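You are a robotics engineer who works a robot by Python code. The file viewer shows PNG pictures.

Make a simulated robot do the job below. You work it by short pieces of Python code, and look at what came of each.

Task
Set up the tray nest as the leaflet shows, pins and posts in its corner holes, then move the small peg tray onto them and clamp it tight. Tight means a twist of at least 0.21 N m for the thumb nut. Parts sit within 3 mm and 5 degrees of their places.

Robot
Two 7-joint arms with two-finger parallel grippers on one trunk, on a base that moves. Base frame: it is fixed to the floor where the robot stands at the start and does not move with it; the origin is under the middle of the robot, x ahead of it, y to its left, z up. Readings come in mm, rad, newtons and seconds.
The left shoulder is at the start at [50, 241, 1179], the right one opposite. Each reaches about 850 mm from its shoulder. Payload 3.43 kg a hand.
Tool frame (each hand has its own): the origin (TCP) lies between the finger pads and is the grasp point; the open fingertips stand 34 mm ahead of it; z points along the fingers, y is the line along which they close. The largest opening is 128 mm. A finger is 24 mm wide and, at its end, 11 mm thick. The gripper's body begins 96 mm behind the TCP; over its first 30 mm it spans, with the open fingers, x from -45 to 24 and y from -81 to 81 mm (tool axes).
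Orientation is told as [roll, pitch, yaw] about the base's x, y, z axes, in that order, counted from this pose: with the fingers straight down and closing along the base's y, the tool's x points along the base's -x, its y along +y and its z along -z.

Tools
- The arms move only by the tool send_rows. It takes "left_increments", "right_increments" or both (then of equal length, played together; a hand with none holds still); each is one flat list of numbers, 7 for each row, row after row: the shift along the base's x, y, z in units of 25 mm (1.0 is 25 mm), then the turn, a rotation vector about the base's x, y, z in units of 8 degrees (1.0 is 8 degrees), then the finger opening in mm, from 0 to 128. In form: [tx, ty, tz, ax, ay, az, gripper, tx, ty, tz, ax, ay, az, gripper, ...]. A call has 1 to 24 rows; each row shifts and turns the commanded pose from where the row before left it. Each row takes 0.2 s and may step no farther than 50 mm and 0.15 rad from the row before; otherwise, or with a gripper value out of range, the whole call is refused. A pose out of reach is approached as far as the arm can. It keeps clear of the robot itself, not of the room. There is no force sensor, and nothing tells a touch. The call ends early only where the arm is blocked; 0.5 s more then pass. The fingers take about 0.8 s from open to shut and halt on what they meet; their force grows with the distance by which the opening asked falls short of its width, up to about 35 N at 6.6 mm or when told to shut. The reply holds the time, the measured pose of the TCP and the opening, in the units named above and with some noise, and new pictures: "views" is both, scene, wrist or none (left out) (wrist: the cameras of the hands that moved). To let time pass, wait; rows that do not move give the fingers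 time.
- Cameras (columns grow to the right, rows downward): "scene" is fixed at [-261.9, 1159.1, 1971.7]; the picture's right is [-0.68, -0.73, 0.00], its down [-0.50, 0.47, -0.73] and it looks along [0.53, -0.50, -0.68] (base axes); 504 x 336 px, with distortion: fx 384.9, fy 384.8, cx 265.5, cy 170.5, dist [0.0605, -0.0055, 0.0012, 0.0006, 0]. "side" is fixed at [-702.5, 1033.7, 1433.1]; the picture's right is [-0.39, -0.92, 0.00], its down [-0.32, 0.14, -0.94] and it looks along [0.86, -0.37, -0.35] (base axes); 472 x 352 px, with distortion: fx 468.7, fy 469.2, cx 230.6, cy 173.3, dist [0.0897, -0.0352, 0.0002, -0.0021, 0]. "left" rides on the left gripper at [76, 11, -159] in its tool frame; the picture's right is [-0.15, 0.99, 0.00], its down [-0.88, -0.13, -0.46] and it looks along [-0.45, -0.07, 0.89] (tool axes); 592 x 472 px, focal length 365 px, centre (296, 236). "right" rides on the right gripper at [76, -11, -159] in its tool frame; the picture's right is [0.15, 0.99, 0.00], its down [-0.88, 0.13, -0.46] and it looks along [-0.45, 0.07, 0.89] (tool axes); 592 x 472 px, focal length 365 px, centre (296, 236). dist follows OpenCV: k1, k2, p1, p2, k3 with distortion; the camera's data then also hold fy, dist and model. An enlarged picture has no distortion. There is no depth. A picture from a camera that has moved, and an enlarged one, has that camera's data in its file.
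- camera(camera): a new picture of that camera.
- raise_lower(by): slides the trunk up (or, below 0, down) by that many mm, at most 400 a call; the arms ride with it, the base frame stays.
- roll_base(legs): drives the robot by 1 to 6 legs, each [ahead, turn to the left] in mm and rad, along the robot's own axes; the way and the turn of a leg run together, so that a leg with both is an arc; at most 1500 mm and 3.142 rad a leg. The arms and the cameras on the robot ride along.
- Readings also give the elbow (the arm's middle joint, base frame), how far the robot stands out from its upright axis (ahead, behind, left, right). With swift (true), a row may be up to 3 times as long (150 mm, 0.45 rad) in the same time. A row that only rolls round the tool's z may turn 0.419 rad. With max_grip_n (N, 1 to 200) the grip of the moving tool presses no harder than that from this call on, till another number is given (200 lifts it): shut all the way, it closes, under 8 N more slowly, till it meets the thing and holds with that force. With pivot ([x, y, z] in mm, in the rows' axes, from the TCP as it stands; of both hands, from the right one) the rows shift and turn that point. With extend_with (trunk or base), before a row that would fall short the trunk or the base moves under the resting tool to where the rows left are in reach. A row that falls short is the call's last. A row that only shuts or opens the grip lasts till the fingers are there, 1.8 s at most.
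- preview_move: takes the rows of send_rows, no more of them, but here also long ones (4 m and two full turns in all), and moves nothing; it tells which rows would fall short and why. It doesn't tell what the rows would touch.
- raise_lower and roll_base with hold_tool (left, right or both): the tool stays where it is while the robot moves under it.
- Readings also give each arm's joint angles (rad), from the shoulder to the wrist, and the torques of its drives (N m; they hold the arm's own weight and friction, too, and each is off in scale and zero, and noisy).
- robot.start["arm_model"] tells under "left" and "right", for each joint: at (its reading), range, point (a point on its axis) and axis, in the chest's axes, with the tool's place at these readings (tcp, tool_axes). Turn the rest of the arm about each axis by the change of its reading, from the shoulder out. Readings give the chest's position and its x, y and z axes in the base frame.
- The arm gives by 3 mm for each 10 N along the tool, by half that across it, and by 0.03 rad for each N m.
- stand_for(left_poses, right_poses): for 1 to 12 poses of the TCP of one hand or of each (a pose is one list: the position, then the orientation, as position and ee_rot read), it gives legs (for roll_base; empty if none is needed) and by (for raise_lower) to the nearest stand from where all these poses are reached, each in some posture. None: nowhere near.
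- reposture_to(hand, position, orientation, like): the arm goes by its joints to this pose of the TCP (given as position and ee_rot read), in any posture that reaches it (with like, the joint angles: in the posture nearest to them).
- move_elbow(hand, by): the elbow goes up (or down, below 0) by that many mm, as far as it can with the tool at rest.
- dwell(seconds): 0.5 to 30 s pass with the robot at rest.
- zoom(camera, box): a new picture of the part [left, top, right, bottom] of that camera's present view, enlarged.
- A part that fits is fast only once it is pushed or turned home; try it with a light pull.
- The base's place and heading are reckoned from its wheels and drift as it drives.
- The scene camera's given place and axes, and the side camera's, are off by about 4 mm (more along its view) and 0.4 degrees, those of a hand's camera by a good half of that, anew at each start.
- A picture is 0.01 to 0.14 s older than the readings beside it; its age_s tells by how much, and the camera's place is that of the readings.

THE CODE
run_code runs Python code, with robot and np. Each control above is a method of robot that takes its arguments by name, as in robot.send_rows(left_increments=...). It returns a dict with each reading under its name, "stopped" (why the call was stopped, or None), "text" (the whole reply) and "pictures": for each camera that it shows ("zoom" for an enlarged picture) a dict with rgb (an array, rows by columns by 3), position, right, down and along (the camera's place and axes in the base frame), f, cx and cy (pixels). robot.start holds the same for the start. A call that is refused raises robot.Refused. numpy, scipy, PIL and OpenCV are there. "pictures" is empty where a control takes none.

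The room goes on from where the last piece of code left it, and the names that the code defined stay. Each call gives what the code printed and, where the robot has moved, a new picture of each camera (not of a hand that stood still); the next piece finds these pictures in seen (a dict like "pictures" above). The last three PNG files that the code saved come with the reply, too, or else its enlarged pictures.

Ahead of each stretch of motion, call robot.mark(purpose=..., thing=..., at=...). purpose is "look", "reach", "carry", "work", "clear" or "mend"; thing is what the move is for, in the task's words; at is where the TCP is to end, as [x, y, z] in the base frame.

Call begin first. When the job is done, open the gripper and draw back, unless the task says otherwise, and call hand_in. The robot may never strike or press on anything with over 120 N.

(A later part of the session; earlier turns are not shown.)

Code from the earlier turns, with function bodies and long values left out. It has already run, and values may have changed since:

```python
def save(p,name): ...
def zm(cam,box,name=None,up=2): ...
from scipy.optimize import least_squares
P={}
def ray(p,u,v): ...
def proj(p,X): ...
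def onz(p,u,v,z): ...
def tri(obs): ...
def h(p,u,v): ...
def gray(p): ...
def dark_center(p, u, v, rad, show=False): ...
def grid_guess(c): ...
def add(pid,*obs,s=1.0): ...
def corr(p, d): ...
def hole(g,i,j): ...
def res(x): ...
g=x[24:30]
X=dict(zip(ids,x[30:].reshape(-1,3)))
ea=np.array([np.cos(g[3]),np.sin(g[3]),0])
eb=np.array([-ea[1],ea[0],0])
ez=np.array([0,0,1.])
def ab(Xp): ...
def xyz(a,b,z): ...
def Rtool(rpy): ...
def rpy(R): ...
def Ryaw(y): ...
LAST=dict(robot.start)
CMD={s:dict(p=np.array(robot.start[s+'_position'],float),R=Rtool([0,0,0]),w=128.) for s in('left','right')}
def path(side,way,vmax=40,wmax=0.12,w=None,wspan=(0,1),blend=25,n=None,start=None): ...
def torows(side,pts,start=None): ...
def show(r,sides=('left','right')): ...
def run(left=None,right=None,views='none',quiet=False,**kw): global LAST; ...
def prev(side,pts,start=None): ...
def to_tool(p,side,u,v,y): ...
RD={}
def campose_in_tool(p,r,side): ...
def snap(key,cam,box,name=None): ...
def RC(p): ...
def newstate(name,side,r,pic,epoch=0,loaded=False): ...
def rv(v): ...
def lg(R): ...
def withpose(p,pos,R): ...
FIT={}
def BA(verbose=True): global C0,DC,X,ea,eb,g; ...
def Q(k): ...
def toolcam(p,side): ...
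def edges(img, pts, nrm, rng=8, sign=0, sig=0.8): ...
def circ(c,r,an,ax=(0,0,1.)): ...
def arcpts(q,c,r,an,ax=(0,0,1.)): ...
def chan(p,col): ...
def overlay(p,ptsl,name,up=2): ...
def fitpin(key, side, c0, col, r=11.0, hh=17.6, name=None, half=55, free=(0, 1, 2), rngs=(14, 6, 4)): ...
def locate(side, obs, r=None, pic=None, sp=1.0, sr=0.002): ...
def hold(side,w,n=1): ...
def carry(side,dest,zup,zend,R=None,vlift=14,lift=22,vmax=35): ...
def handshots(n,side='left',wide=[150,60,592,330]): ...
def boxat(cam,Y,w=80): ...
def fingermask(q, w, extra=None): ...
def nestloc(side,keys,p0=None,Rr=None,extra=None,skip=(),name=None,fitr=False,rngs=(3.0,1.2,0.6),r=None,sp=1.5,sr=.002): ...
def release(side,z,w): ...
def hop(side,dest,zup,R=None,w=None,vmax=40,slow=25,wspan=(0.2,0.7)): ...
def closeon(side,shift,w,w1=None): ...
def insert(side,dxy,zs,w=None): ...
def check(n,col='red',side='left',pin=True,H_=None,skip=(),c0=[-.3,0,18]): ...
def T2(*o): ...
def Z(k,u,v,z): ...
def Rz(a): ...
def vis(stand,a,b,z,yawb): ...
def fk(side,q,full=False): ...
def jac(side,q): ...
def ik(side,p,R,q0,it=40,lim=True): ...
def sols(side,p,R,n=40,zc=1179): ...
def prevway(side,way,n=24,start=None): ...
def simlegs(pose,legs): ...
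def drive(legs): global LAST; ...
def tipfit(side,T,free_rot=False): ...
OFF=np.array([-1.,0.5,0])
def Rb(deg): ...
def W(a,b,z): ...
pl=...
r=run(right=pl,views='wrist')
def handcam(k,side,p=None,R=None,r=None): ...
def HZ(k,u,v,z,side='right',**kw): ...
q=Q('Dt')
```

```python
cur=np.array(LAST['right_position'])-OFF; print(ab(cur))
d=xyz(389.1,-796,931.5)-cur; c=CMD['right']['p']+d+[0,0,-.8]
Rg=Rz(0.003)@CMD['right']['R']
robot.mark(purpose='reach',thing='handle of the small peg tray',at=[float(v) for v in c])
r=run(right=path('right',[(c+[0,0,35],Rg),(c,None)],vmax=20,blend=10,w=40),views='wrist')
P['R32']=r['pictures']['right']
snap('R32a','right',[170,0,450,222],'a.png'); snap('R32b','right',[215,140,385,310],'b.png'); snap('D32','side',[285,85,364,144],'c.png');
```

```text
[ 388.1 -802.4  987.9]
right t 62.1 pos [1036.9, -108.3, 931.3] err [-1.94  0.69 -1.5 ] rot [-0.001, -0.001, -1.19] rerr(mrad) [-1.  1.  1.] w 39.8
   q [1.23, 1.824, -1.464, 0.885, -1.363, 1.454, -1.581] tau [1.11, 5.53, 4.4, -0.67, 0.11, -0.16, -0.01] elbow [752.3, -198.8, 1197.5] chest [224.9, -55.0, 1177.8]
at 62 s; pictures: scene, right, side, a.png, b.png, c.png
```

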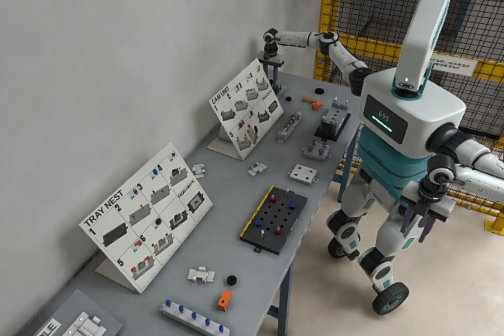

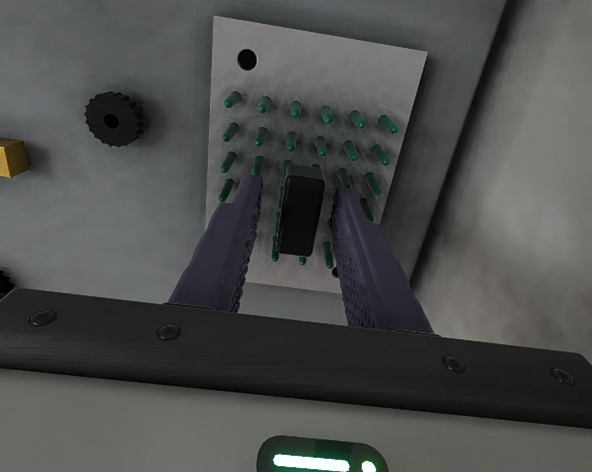

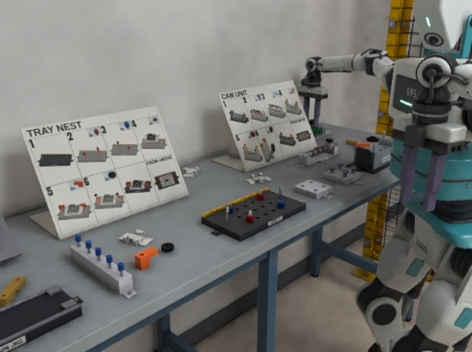

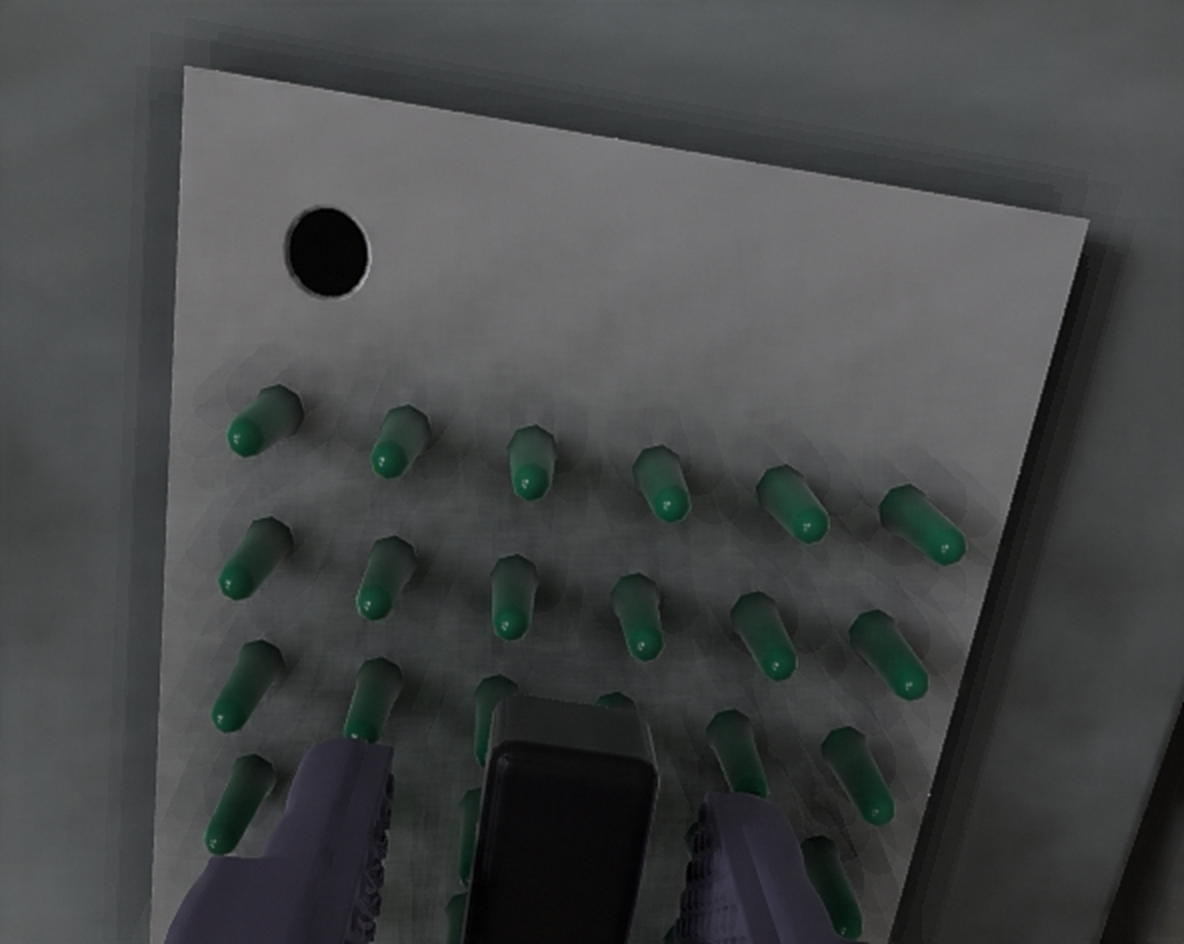

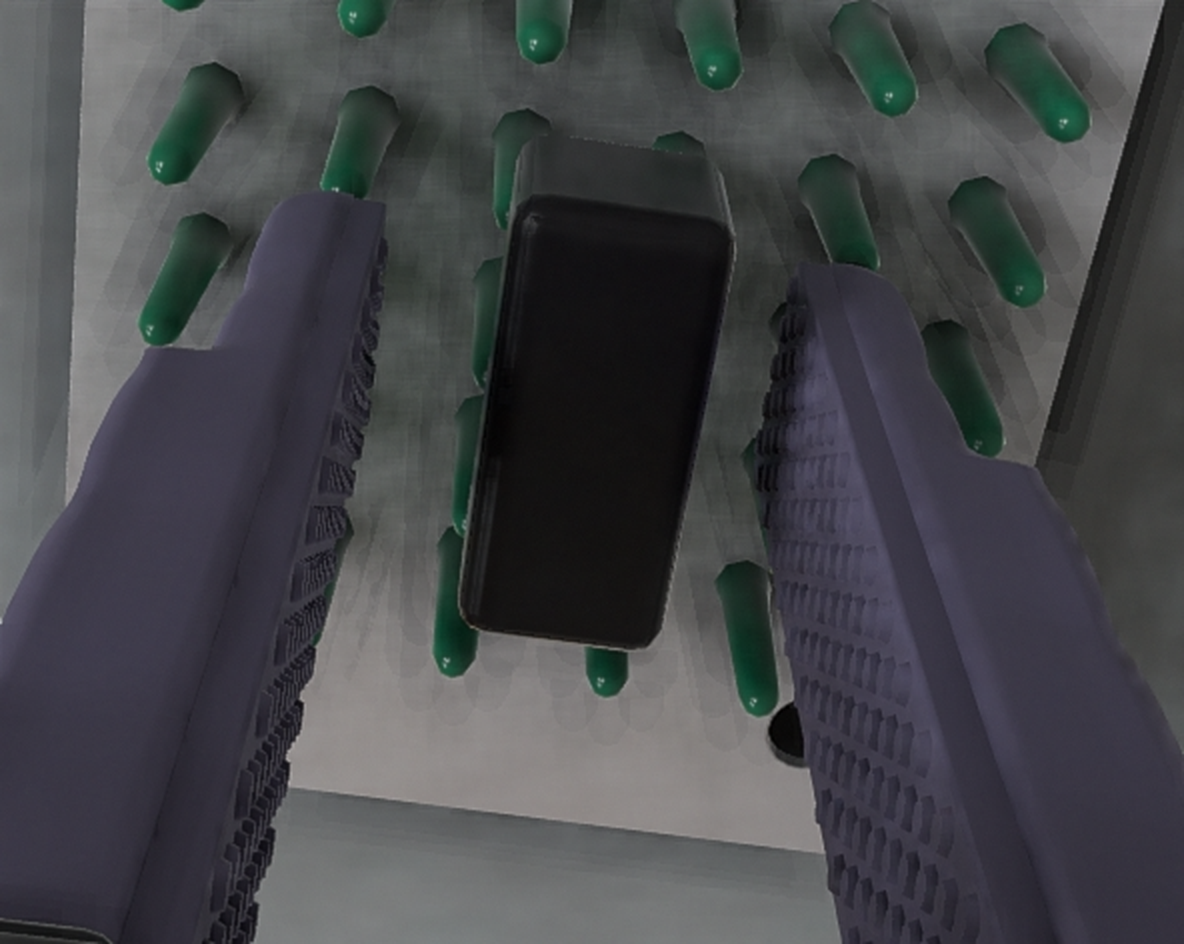

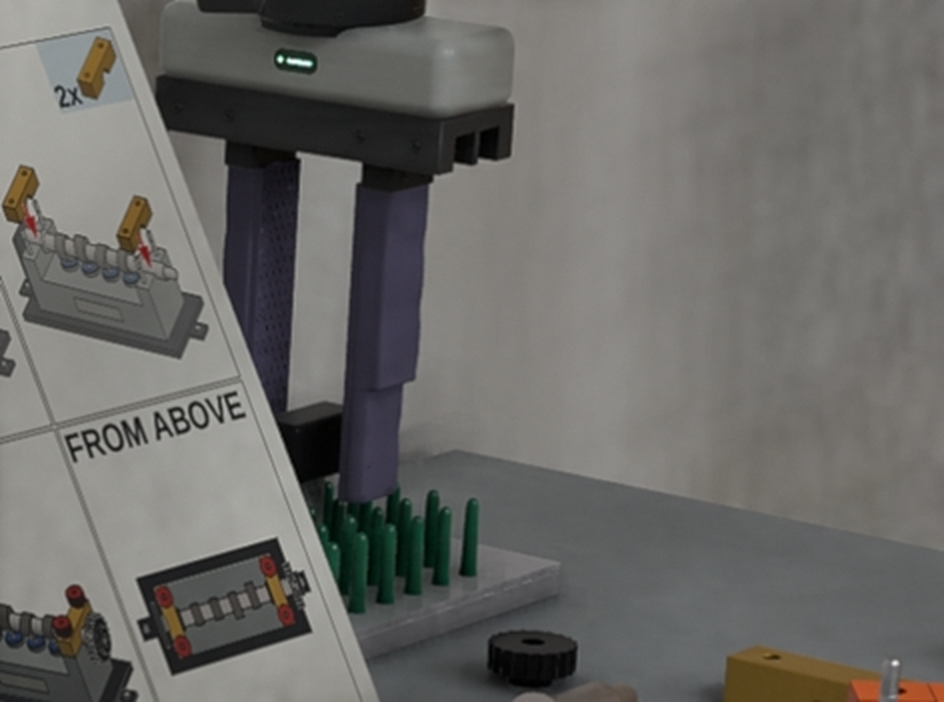

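```python
def seg(a,b,n=25):
    a=np.array(a,float);b=np.array(b,float); t=np.linspace(0,1,n)[:,None]; return a+(b-a)*t, np.tile((b-a)/np.linalg.norm(b-a),(n,1))
def ring(c,r,n=30,a0=0,a1=360):
    an=np.radians(np.linspace(a0,a1,n,endpoint=(a1-a0)<360)); return np.array(c)+r*np.stack([np.cos(an),np.sin(an),0*an],1), np.stack([-np.sin(an),np.cos(an),0*an],1)
def modelfit(side,keys,model,t0,R0_,col='light',rngs=(4,1.5,.7),sp=(5,5,5),sr=(.05,.05,.05),extra=None,name=None,thr=2.5,w=None,sign=0,maskf=None):
    """object pose in the tool frame (t,R). model: list of (pts,tangents)"""
    V=np.concatenate([m[0] for m in model]); Tn=np.concatenate([m[1] for m in model]); d=np.zeros(6)
    Qs={k:toolcam(P[k],side) for k in keys}; w=RD[keys[0]][0][side+'_width'] if w is None else w
    masks={k:fingermask(Qs[k],w,extra) for k in keys}; imgs={k:chan(P[k],col) for k in keys}
    def pr(k,d,idx):
        R=rv(d[3:])@R0_; Y=V[idx]@R.T+t0+d[:3]; uv=proj(Qs[k],Y); t=proj(Qs[k],Y+0.05*Tn[idx]@R.T)-uv
        n=np.stack([t[:,1],-t[:,0]],1); return uv,n/np.linalg.norm(n,axis=1)[:,None],Y
    for rng in rngs:
        E=[]
        for k in keys:
            uv,n,Y=pr(k,d,slice(None)); Hh,Ww=imgs[k].shape; z=(Y-Qs[k]['position'])@Qs[k]['along']
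            ok=(uv[:,0]>5)&(uv[:,0]<Ww-5)&(uv[:,1]>5)&(uv[:,1]<Hh-5)&(z>30); ok[ok]=~masks[k][uv[ok,1].astype(int),uv[ok,0].astype(int)]
            idx=np.where(ok)[0]
            if len(idx)<3: continue
            e,s=edges(imgs[k],uv[idx],n[idx],max(1.5,rng*Qs[k]['f']/np.median(z[idx])),sign,sig=.7); gd=s>thr; E.append((k,idx[gd],e[gd]))
        def f(d):
            out=[]
            for k,idx,e in E:
                uv,n,_=pr(k,d,idx); out.append(np.sum((e-uv)*n,1)/.5)
            return np.r_[np.concatenate(out),d[:3]/sp,d[3:]/sr]
        s=least_squares(f,d,loss='soft_l1',x_scale=[1,1,1,.005,.005,.005]); d=s.x
    if name:
        k,idx,e=E[0]; overlay(P[k],[pr(k,d,slice(None))[0],e],name)
    return t0+d[:3],rv(d[3:])@R0_,round(float(np.median(np.abs(s.fun[:-6]))*.5),2),sum(len(e[1]) for e in E)
TRAYM=[seg((-58,85,0),(58,85,0),40),seg((-58,-85,0),(58,-85,0),30),seg((-60,-83,0),(-60,83,0),50),seg((60,-83,0),(60,83,0),50)]
RB=np.stack([ea,eb,ez],1)
Rt=Rtool(LAST['right_ee_rot']); cur=np.array(LAST['right_position'])-OFF
snap('R32d','right',[180,140,420,310],None)
tt,Rtt,e,n=modelfit('right',['R32a','R32d'],TRAYM,Rt.T@(xyz(389.1,-793.9,862)-cur),Rt.T@RB,name='a.png')
print(tt,e,n,'rot vs ideal',lg(Rtt@(Rb(-90).T@RB).T)*1000)
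def inobj(k,side,t,R,u,v,z=0):
    q=toolcam(P[k],side); o,d=ray(q,u/2,v/2); o=R.T@(o-t); d=R.T@d; return o+d*(z-o[2])/d[2]
print('hole',inobj('R32a','right',tt,Rtt,328,252),inobj('R32a','right',tt,Rtt,283.5,252),inobj('R32a','right',tt,Rtt,372,252),inobj('R32b','right',tt,Rtt,768,733))
print('nutR',HZ('R32',*(2*np.array([111,121])),864.5) if False else '')
```

```text
[ 0.92  1.29 69.57] 0.06 143 rot vs ideal [-1.99 -0.98  2.3 ]
hole [-39.93  66.22   0.  ] [-45.85  65.34   0.  ] [-34.08  67.09   0.  ] [ 34.5  -66.72   0.  ]
nutR
at 62 s; pictures: a.png
```

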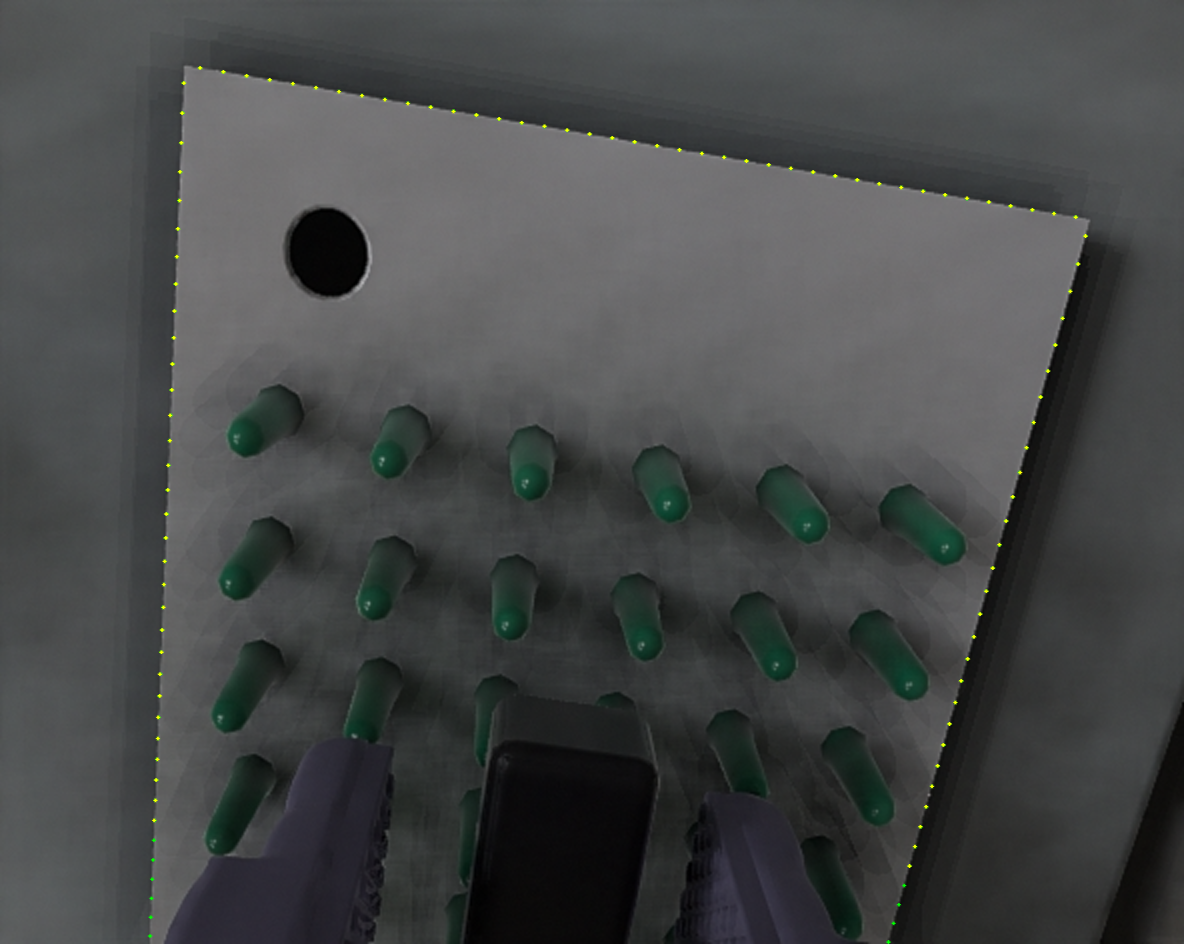

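```python
r=run(right=closeon('right',1.2*ea,0,w1=32),views='wrist')
def trayfit(n,name=None):
    snap('R'+n+'a','right',[170,0,450,222],None); snap('R'+n+'d','right',[180,140,420,310],None)
    t,R,e,m=modelfit('right',['R'+n+'a','R'+n+'d'],TRAYM,tt,Rtt,name=name,rngs=(5,2,.8))
    print('tray in tool',t,e,m,'rot vs ideal',lg(R@(Rb(-90).T@RB).T)*1000); return t,R
tt,Rtt=trayfit('33','a.png')
pl=path('right',[(CMD['right']['p']+[0,0,60],None),(W(200,-792,1058),None),(W(175,-450,1058),None),(W(0,-1,1022),None),(W(0,-1,993),None)],vmax=32,blend=40)
print(len(pl),prev('right',pl)); print(np.array([ab(q[0]) for q in pl])[::2])
```

```text
right t 63.0 pos [1037.7, -108.3, 931.5] err [-2.26  0.24 -1.3 ] rot [-0.001, -0.001, -1.19] rerr(mrad) [-1.  1.  1.] w 19.7
   q [1.229, 1.819, -1.463, 0.878, -1.365, 1.454, -1.583] tau [1.42, 4.45, 4.9, -1.54, -0.07, 0.14, -0.12] elbow [753.6, -196.1, 1197.1] chest [224.9, -55.0, 1177.8]
tray in tool [ 0.31 -0.07 69.38] 0.09 160 rot vs ideal [-4.49 -1.14  2.06]
37 every row is in reach
[[ 389.4 -794.7  942.3]
 [ 376.6 -794.5  990.2]
 [ 323.2 -793.5 1015.5]
 [ 263.2 -792.4 1036.1]
 [ 210.2 -783.4 1054. ]
 [ 194.9 -732.1 1058. ]
 [ 190.3 -668.9 1058. ]
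 [ 185.7 -605.6 1058. ]
 [ 181.1 -542.4 1058. ]
 [ 176.3 -479.1 1058. ]
 [ 162.1 -418.1 1055.5]
 [ 139.2 -359.2 1050.8]
 [ 116.2 -300.3 1046.1]
 [  93.3 -241.3 1041.3]
 [  70.3 -182.4 1036.6]
 [  47.3 -123.5 1031.9]
 [  24.4  -64.6 1027.2]
 [   4.   -12.4 1015.7]
 [  -0.7   -0.2  993. ]]
at 63 s; pictures: scene, right, side, a.png
```

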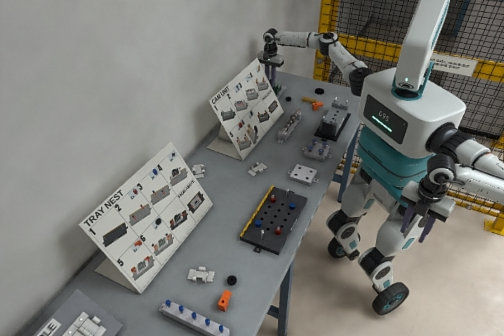

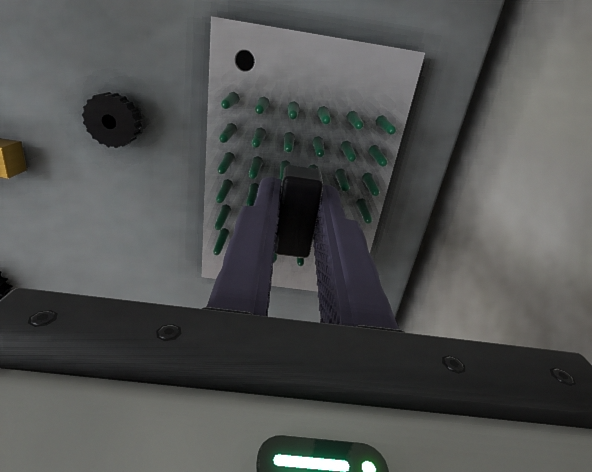

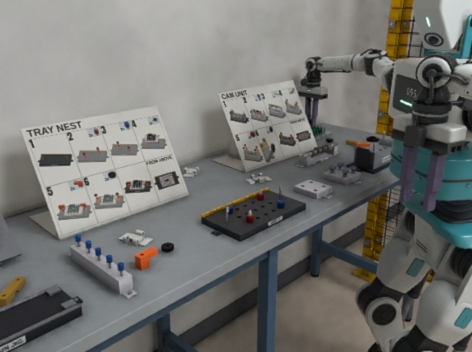

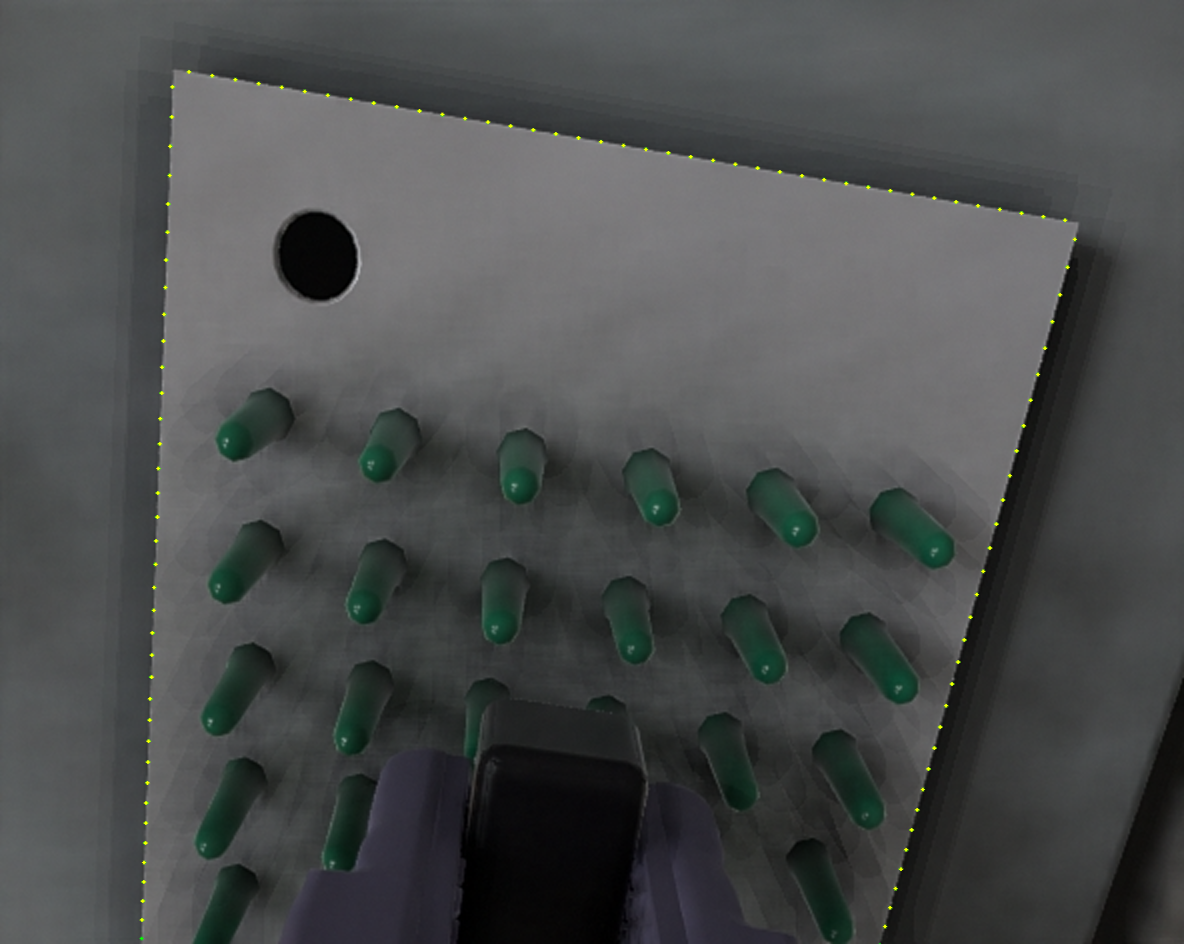

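```python
robot.mark(purpose='carry',thing='small peg tray onto the pins and posts',at=[float(v) for v in W(0,0,969)])
c0=CMD['right']['p'].copy()
r=run(right=path('right',[(c0+[0,0,45],None),(c0-35*ea+[0,0,70],None)],vmax=22,blend=15),views='wrist')
tt,Rtt=trayfit('34')
pl=path('right',[(W(205,-785,1056),None),(W(170,-450,1056),None),(W(0,-1,1024),None),(W(0,-1,995),None)],vmax=45,blend=45,n=24)
print(len(pl),prev('right',pl),max(np.linalg.norm(pl[i+1][0]-pl[i][0]) for i in range(23))); print(np.array([ab(q[0]) for q in pl])[-5:])
```

```text
right t 64.7 pos [1005.8, -121.6, 1001.4] err [-1.61 -0.17 -1.4 ] rot [-0.003, 0.001, -1.19] rerr(mrad) [-0.  3.  1.] w 19.7
   q [1.258, 1.974, -1.271, 1.098, -1.468, 1.637, -1.491] tau [-0.1, 4.99, 6.6, -0.09, 0.07, -0.01, -0.09] elbow [730.1, -235.3, 1213.8] chest [225.4, -56.0, 1178.9]
tray in tool [ 0.3  -0.06 69.4 ] 0.1 158 rot vs ideal [-1.51 -1.4   1.98]
24 every row is in reach 45.344848797056436
[[  38.7 -104.3 1031.4]
 [  22.7  -62.  1028.4]
 [   7.7  -22.6 1022.5]
 [   0.9   -4.6 1004.2]
 [  -0.7   -0.2  995. ]]
at 65 s; pictures: scene, right, side, 263_zoom.png, 264_zoom.png
```

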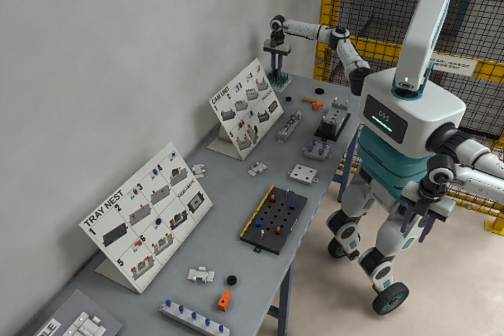

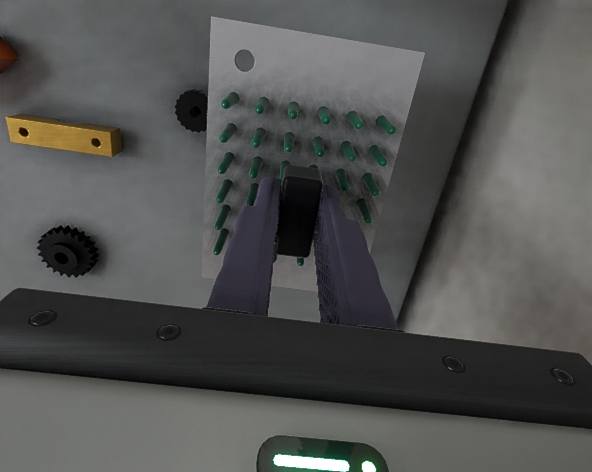

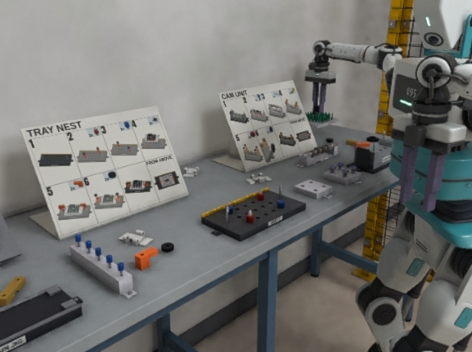

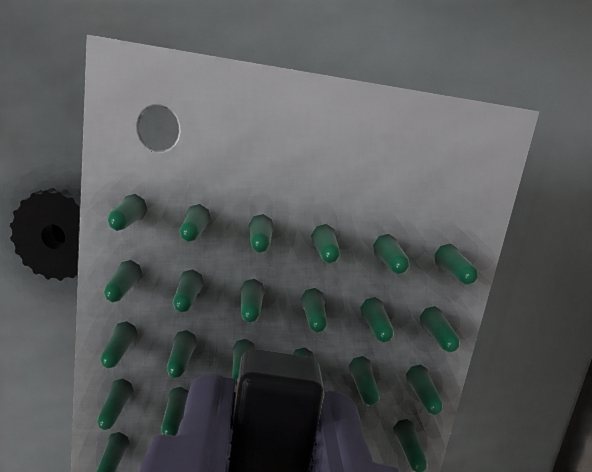

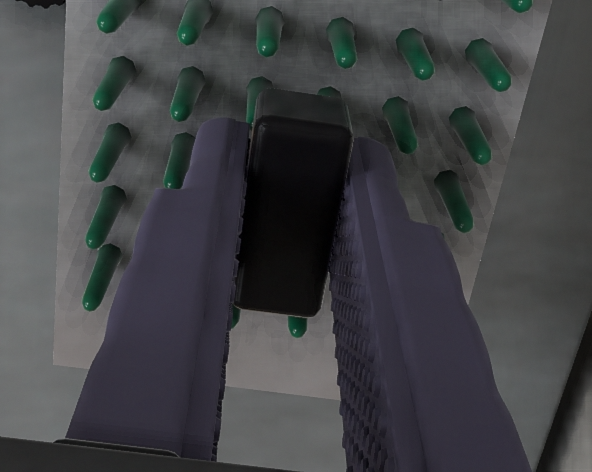

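```python
r=run(right=pl,views='wrist')
tt,Rtt=trayfit('35')
snap('R35h','right',[196,21,295,100],'a.png'); snap('R35w','right',[140,0,500,330],'b.png'); snap('D35','side',boxat('side',xyz(0,0,895),110),'c.png');
```

```text
right t 69.8 pos [383.8, 488.7, 993.8] err [-0.9   2.11 -1.2 ] rot [-0.001, -0.001, -1.19] rerr(mrad) [-1.  1.  1.] w 19.7
   q [1.616, 0.035, -1.454, 0.906, -1.607, 1.691, 0.237] tau [18.05, -0.22, 5.56, 0.88, -0.02, -0.15, -0.11] elbow [539.9, 234.2, 1195.8] chest [225.9, -55.3, 1178.1]
tray in tool [ 0.41 -0.15 69.3 ] 0.08 160 rot vs ideal [-3.29 -2.05  1.15]
at 70 s; pictures: scene, right, side, a.png, b.png, c.png
```

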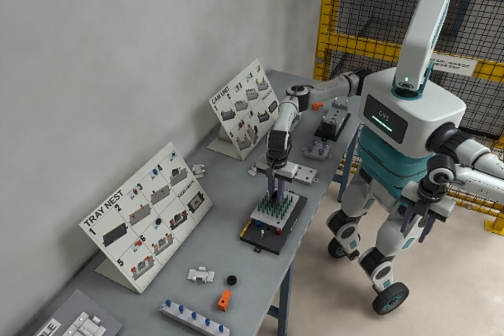

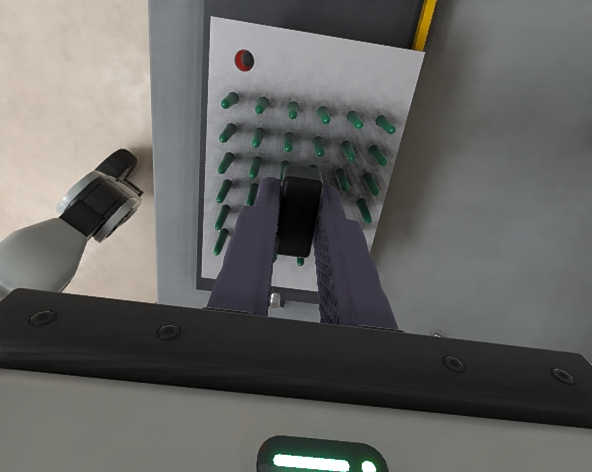

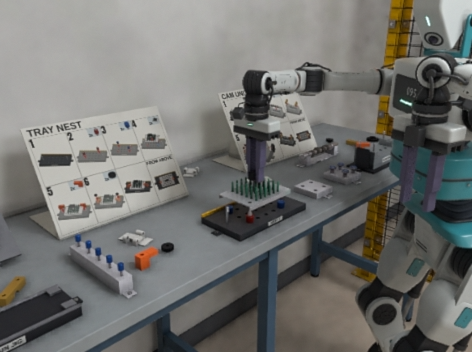

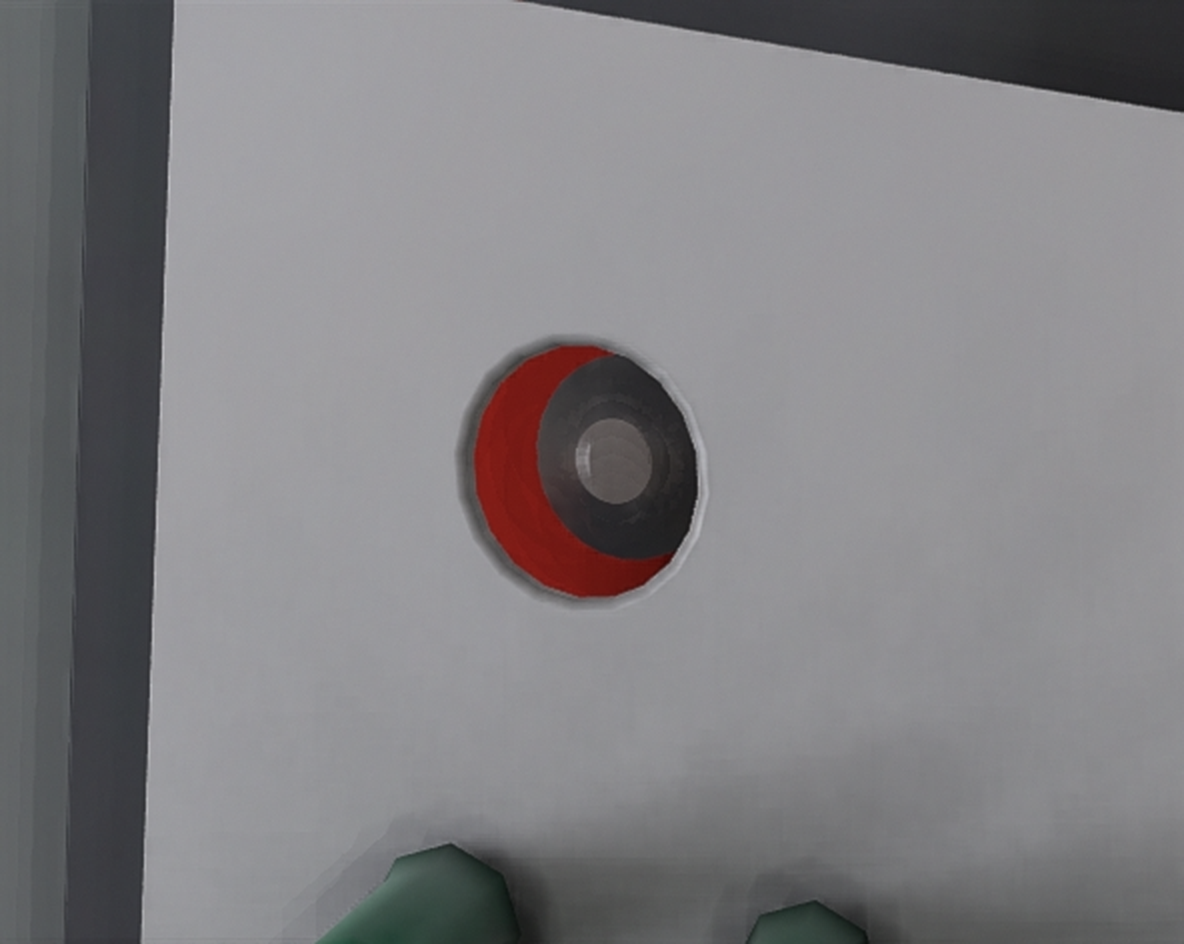

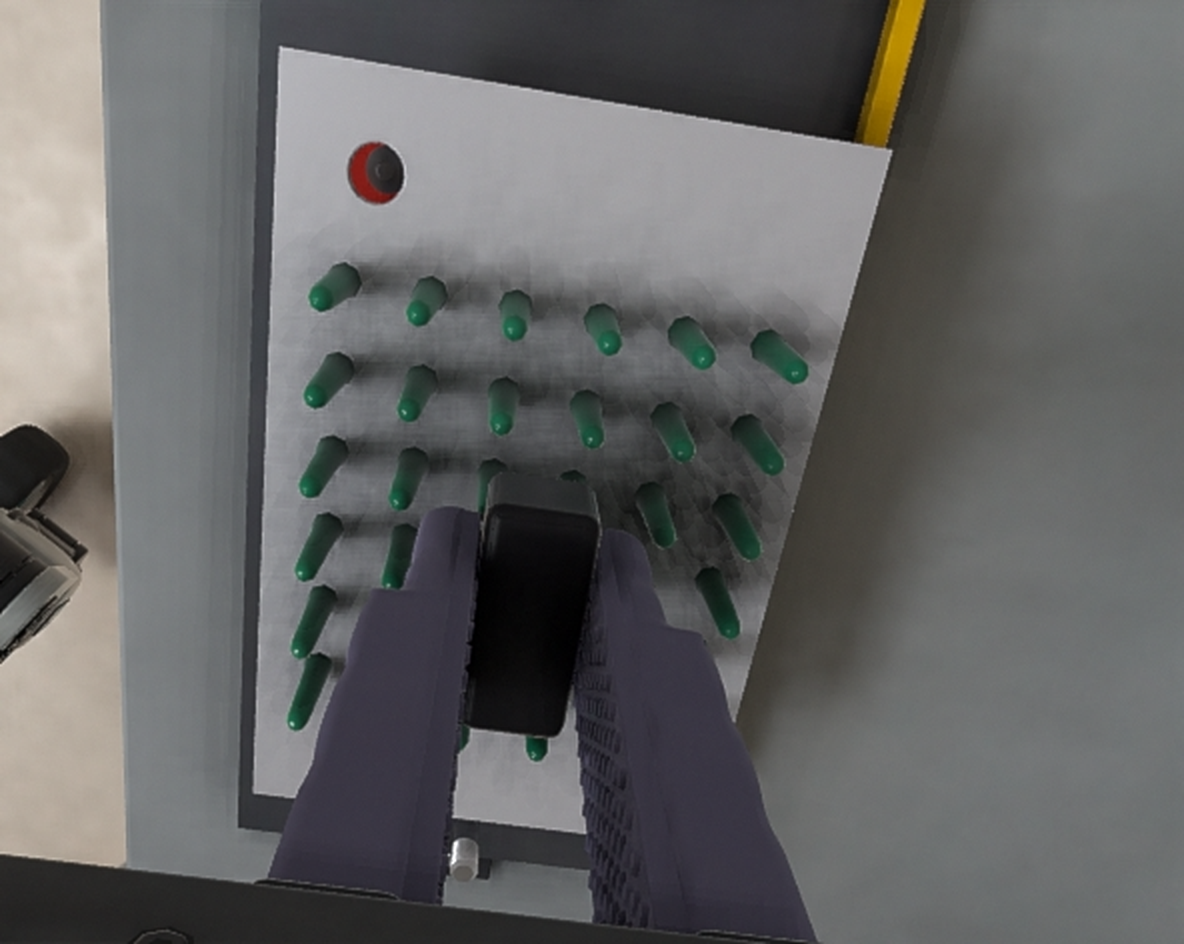

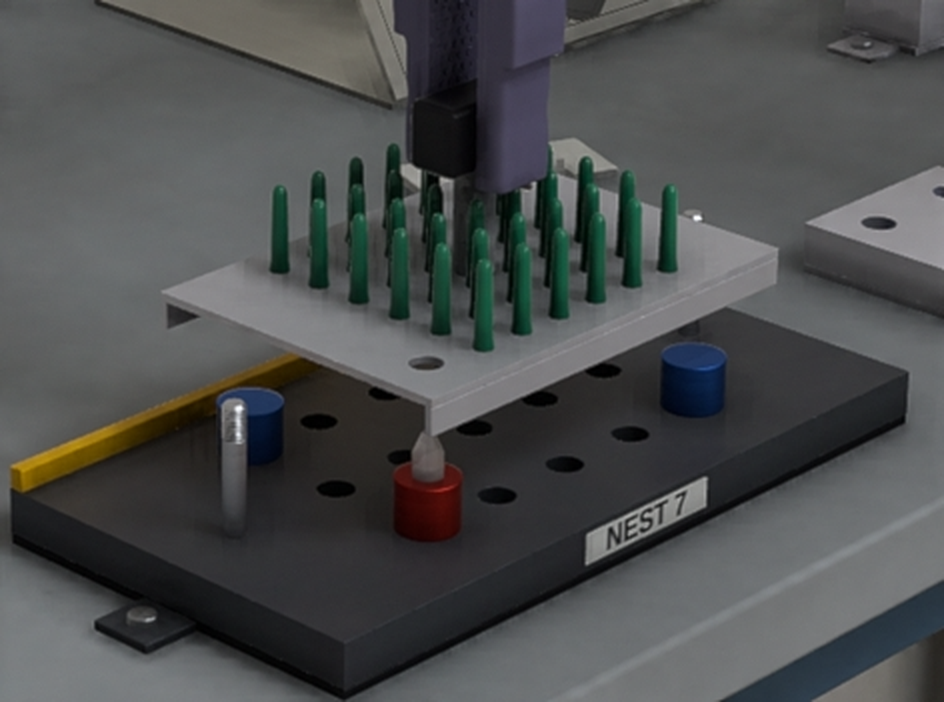

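```python
snap('R35s','right',[180,240,330,320],'a.png')
pinNL=hole(g,0,4)+[0,0,32.7]
obs=[('R35h',pinNL,614/2,461/2),('R35w',X['studR'],463/2,867/2),('R35w',X['cNR'],238/2,827/2)]
p,R,e=locate('right',obs,sp=3,sr=.003); print(ab(p),e,lg(R@CMD['right']['R'].T)*1000)
for hh in((-40,66,0),(40,-66,0),(0,0,0)): print(ab(p+R@(tt+Rtt@np.array(hh,float))))
print('plate edge',HZ('R35h',88,0,869.6,p=p,R=R),HZ('R35h',68,940,869.6,p=p,R=R))
qd=Q('D35')
print('side cam corners',[ (proj(qd,p+R@(tt+Rtt@np.array(c,float)))*2).round(1) for c in((60,85,0),(-60,85,0),(-60,-85,0),(-40,66,0))],'seen (162,293) (430,401) (778,249) (427,363)')
```

```text
[  1.8  -0.1 997.3] 0.5158375561948897 [ 0.49 -0.46  1.29]
[-38.5  66.2 927.7]
[ 41.9 -65.5 928.3]
[  1.7   0.4 928. ]
plate edge [-75.6  83.9 869.6] [-75.1  32.8 869.6]
side cam corners [array([159.6, 286.4]), array([432.4, 395.6]), array([778.7, 244.4]), array([426.4, 358.6])] seen (162,293) (430,401) (778,249) (427,363)
at 70 s; pictures: a.png
```

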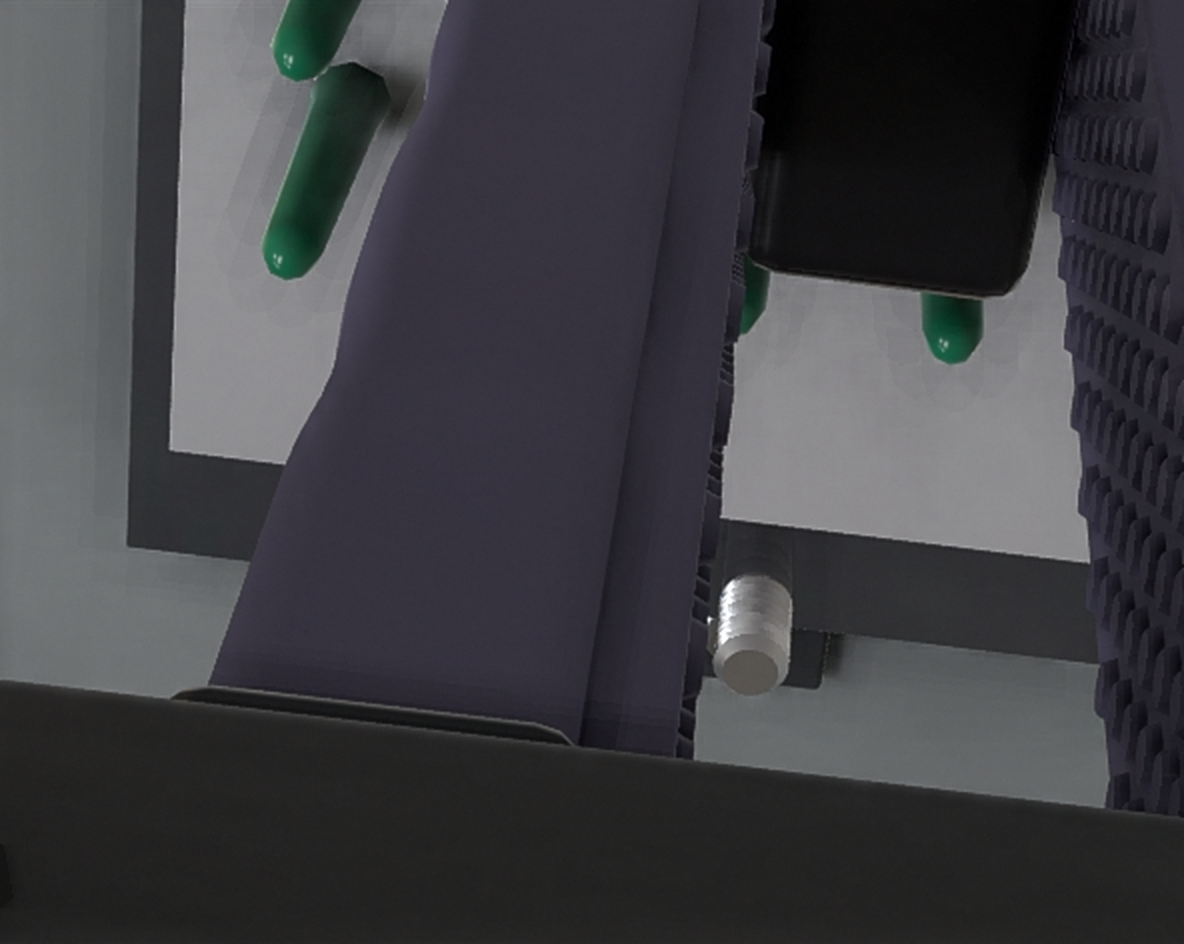

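```python
obs=[('R35h',pinNL,614/2,461/2),('R35s',X['studR'],748/2,672/2),('R35s',X['cNR'],128/2,546/2)]
for sp in([3,3,3],[3,3,.3]):
    p,R,e=locate('right',obs,sp=np.array(sp),sr=.002); print(ab(p),e,lg(R@CMD['right']['R'].T)*1000)
    for hh in((-40,66,0),(40,-66,0),(0,0,0)): print('  ',ab(p+R@(tt+Rtt@np.array(hh,float))))
    print('   side cam',[ (proj(qd,p+R@(tt+Rtt@np.array(c,float)))*2).round(1) for c in((60,85,0),(-60,85,0),(-60,-85,0),(-40,66,0))])
print(ab(X['cNR']),ab(X['cNL']),ab(X['studR']),(proj(qd,[X['cNR'],X['cNL'],pinNL,X['studL']])*2).round(1))
```

```text
[  1.9   0.1 994.9] 0.23116592718310872 [-3.14  1.98  2.18]
   [-38.7  66.2 925.3]
   [ 41.8 -65.5 925.9]
   [  1.6   0.4 925.6]
   side cam [array([160. , 294.7]), array([432.9, 402.9]), array([778.6, 249.9]), array([426.8, 365.8])]
[  1.9   0.3 994.5] 0.23208018059283952 [-5.05  1.21  2.34]
   [-38.7  66.2 924.8]
   [ 41.8 -65.4 925.7]
   [  1.5   0.4 925.2]
   side cam [array([160. , 296.3]), array([433. , 404.6]), array([778.7, 250.5]), array([426.9, 367.4])]
[ -74.5 -139.5  869.5] [-74.5 139.7 869.6] [   0.1 -111.7  914.3] [[908.3 371.8]
 [344.6 642.7]
 [429.3 434. ]
 [235.  405. ]]
at 70 s; pictures: none, as the robot has not moved
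```

```python
c0=CMD['right']['p'].copy(); Rg=Rz(-0.0025)@CMD['right']['R']; dxy=-1.4*ea-0.4*eb
pl=[(np.array([c0[0],c0[1],z])+dxy*f,Rg,0) for f,z in((.5,992),(1,985),(1,978),(1,973),(1,969),(1,965),(1,961.5),(1,959),(1,957.5))]
r=run(right=pl,views='wrist')
t2,R2=trayfit('36')
snap('R36h','right',[196,21,295,100],'a.png'); snap('R36w','right',[140,0,500,330],'b.png'); snap('D36','side',boxat('side',xyz(0,0,895),110),'c.png');
```

```text
right t 71.7 pos [384.2, 487.1, 959.6] err [0.66 1.4  2.1 ] rot [0.001, 0.001, -1.19] rerr(mrad) [ 1. -1.  3.] w 19.7
   q [1.559, 0.049, -1.48, 0.942, -1.634, 1.635, 0.255] tau [14.36, -1.01, 3.76, 0.93, 0.35, 0.45, -0.06] elbow [544.5, 231.9, 1177.0] chest [225.7, -55.5, 1178.3]
tray in tool [ 0.41 -0.13 69.16] 0.07 160 rot vs ideal [-4.26 -1.55  1.18]
at 72 s; pictures: scene, right, side, a.png, b.png, c.png
```

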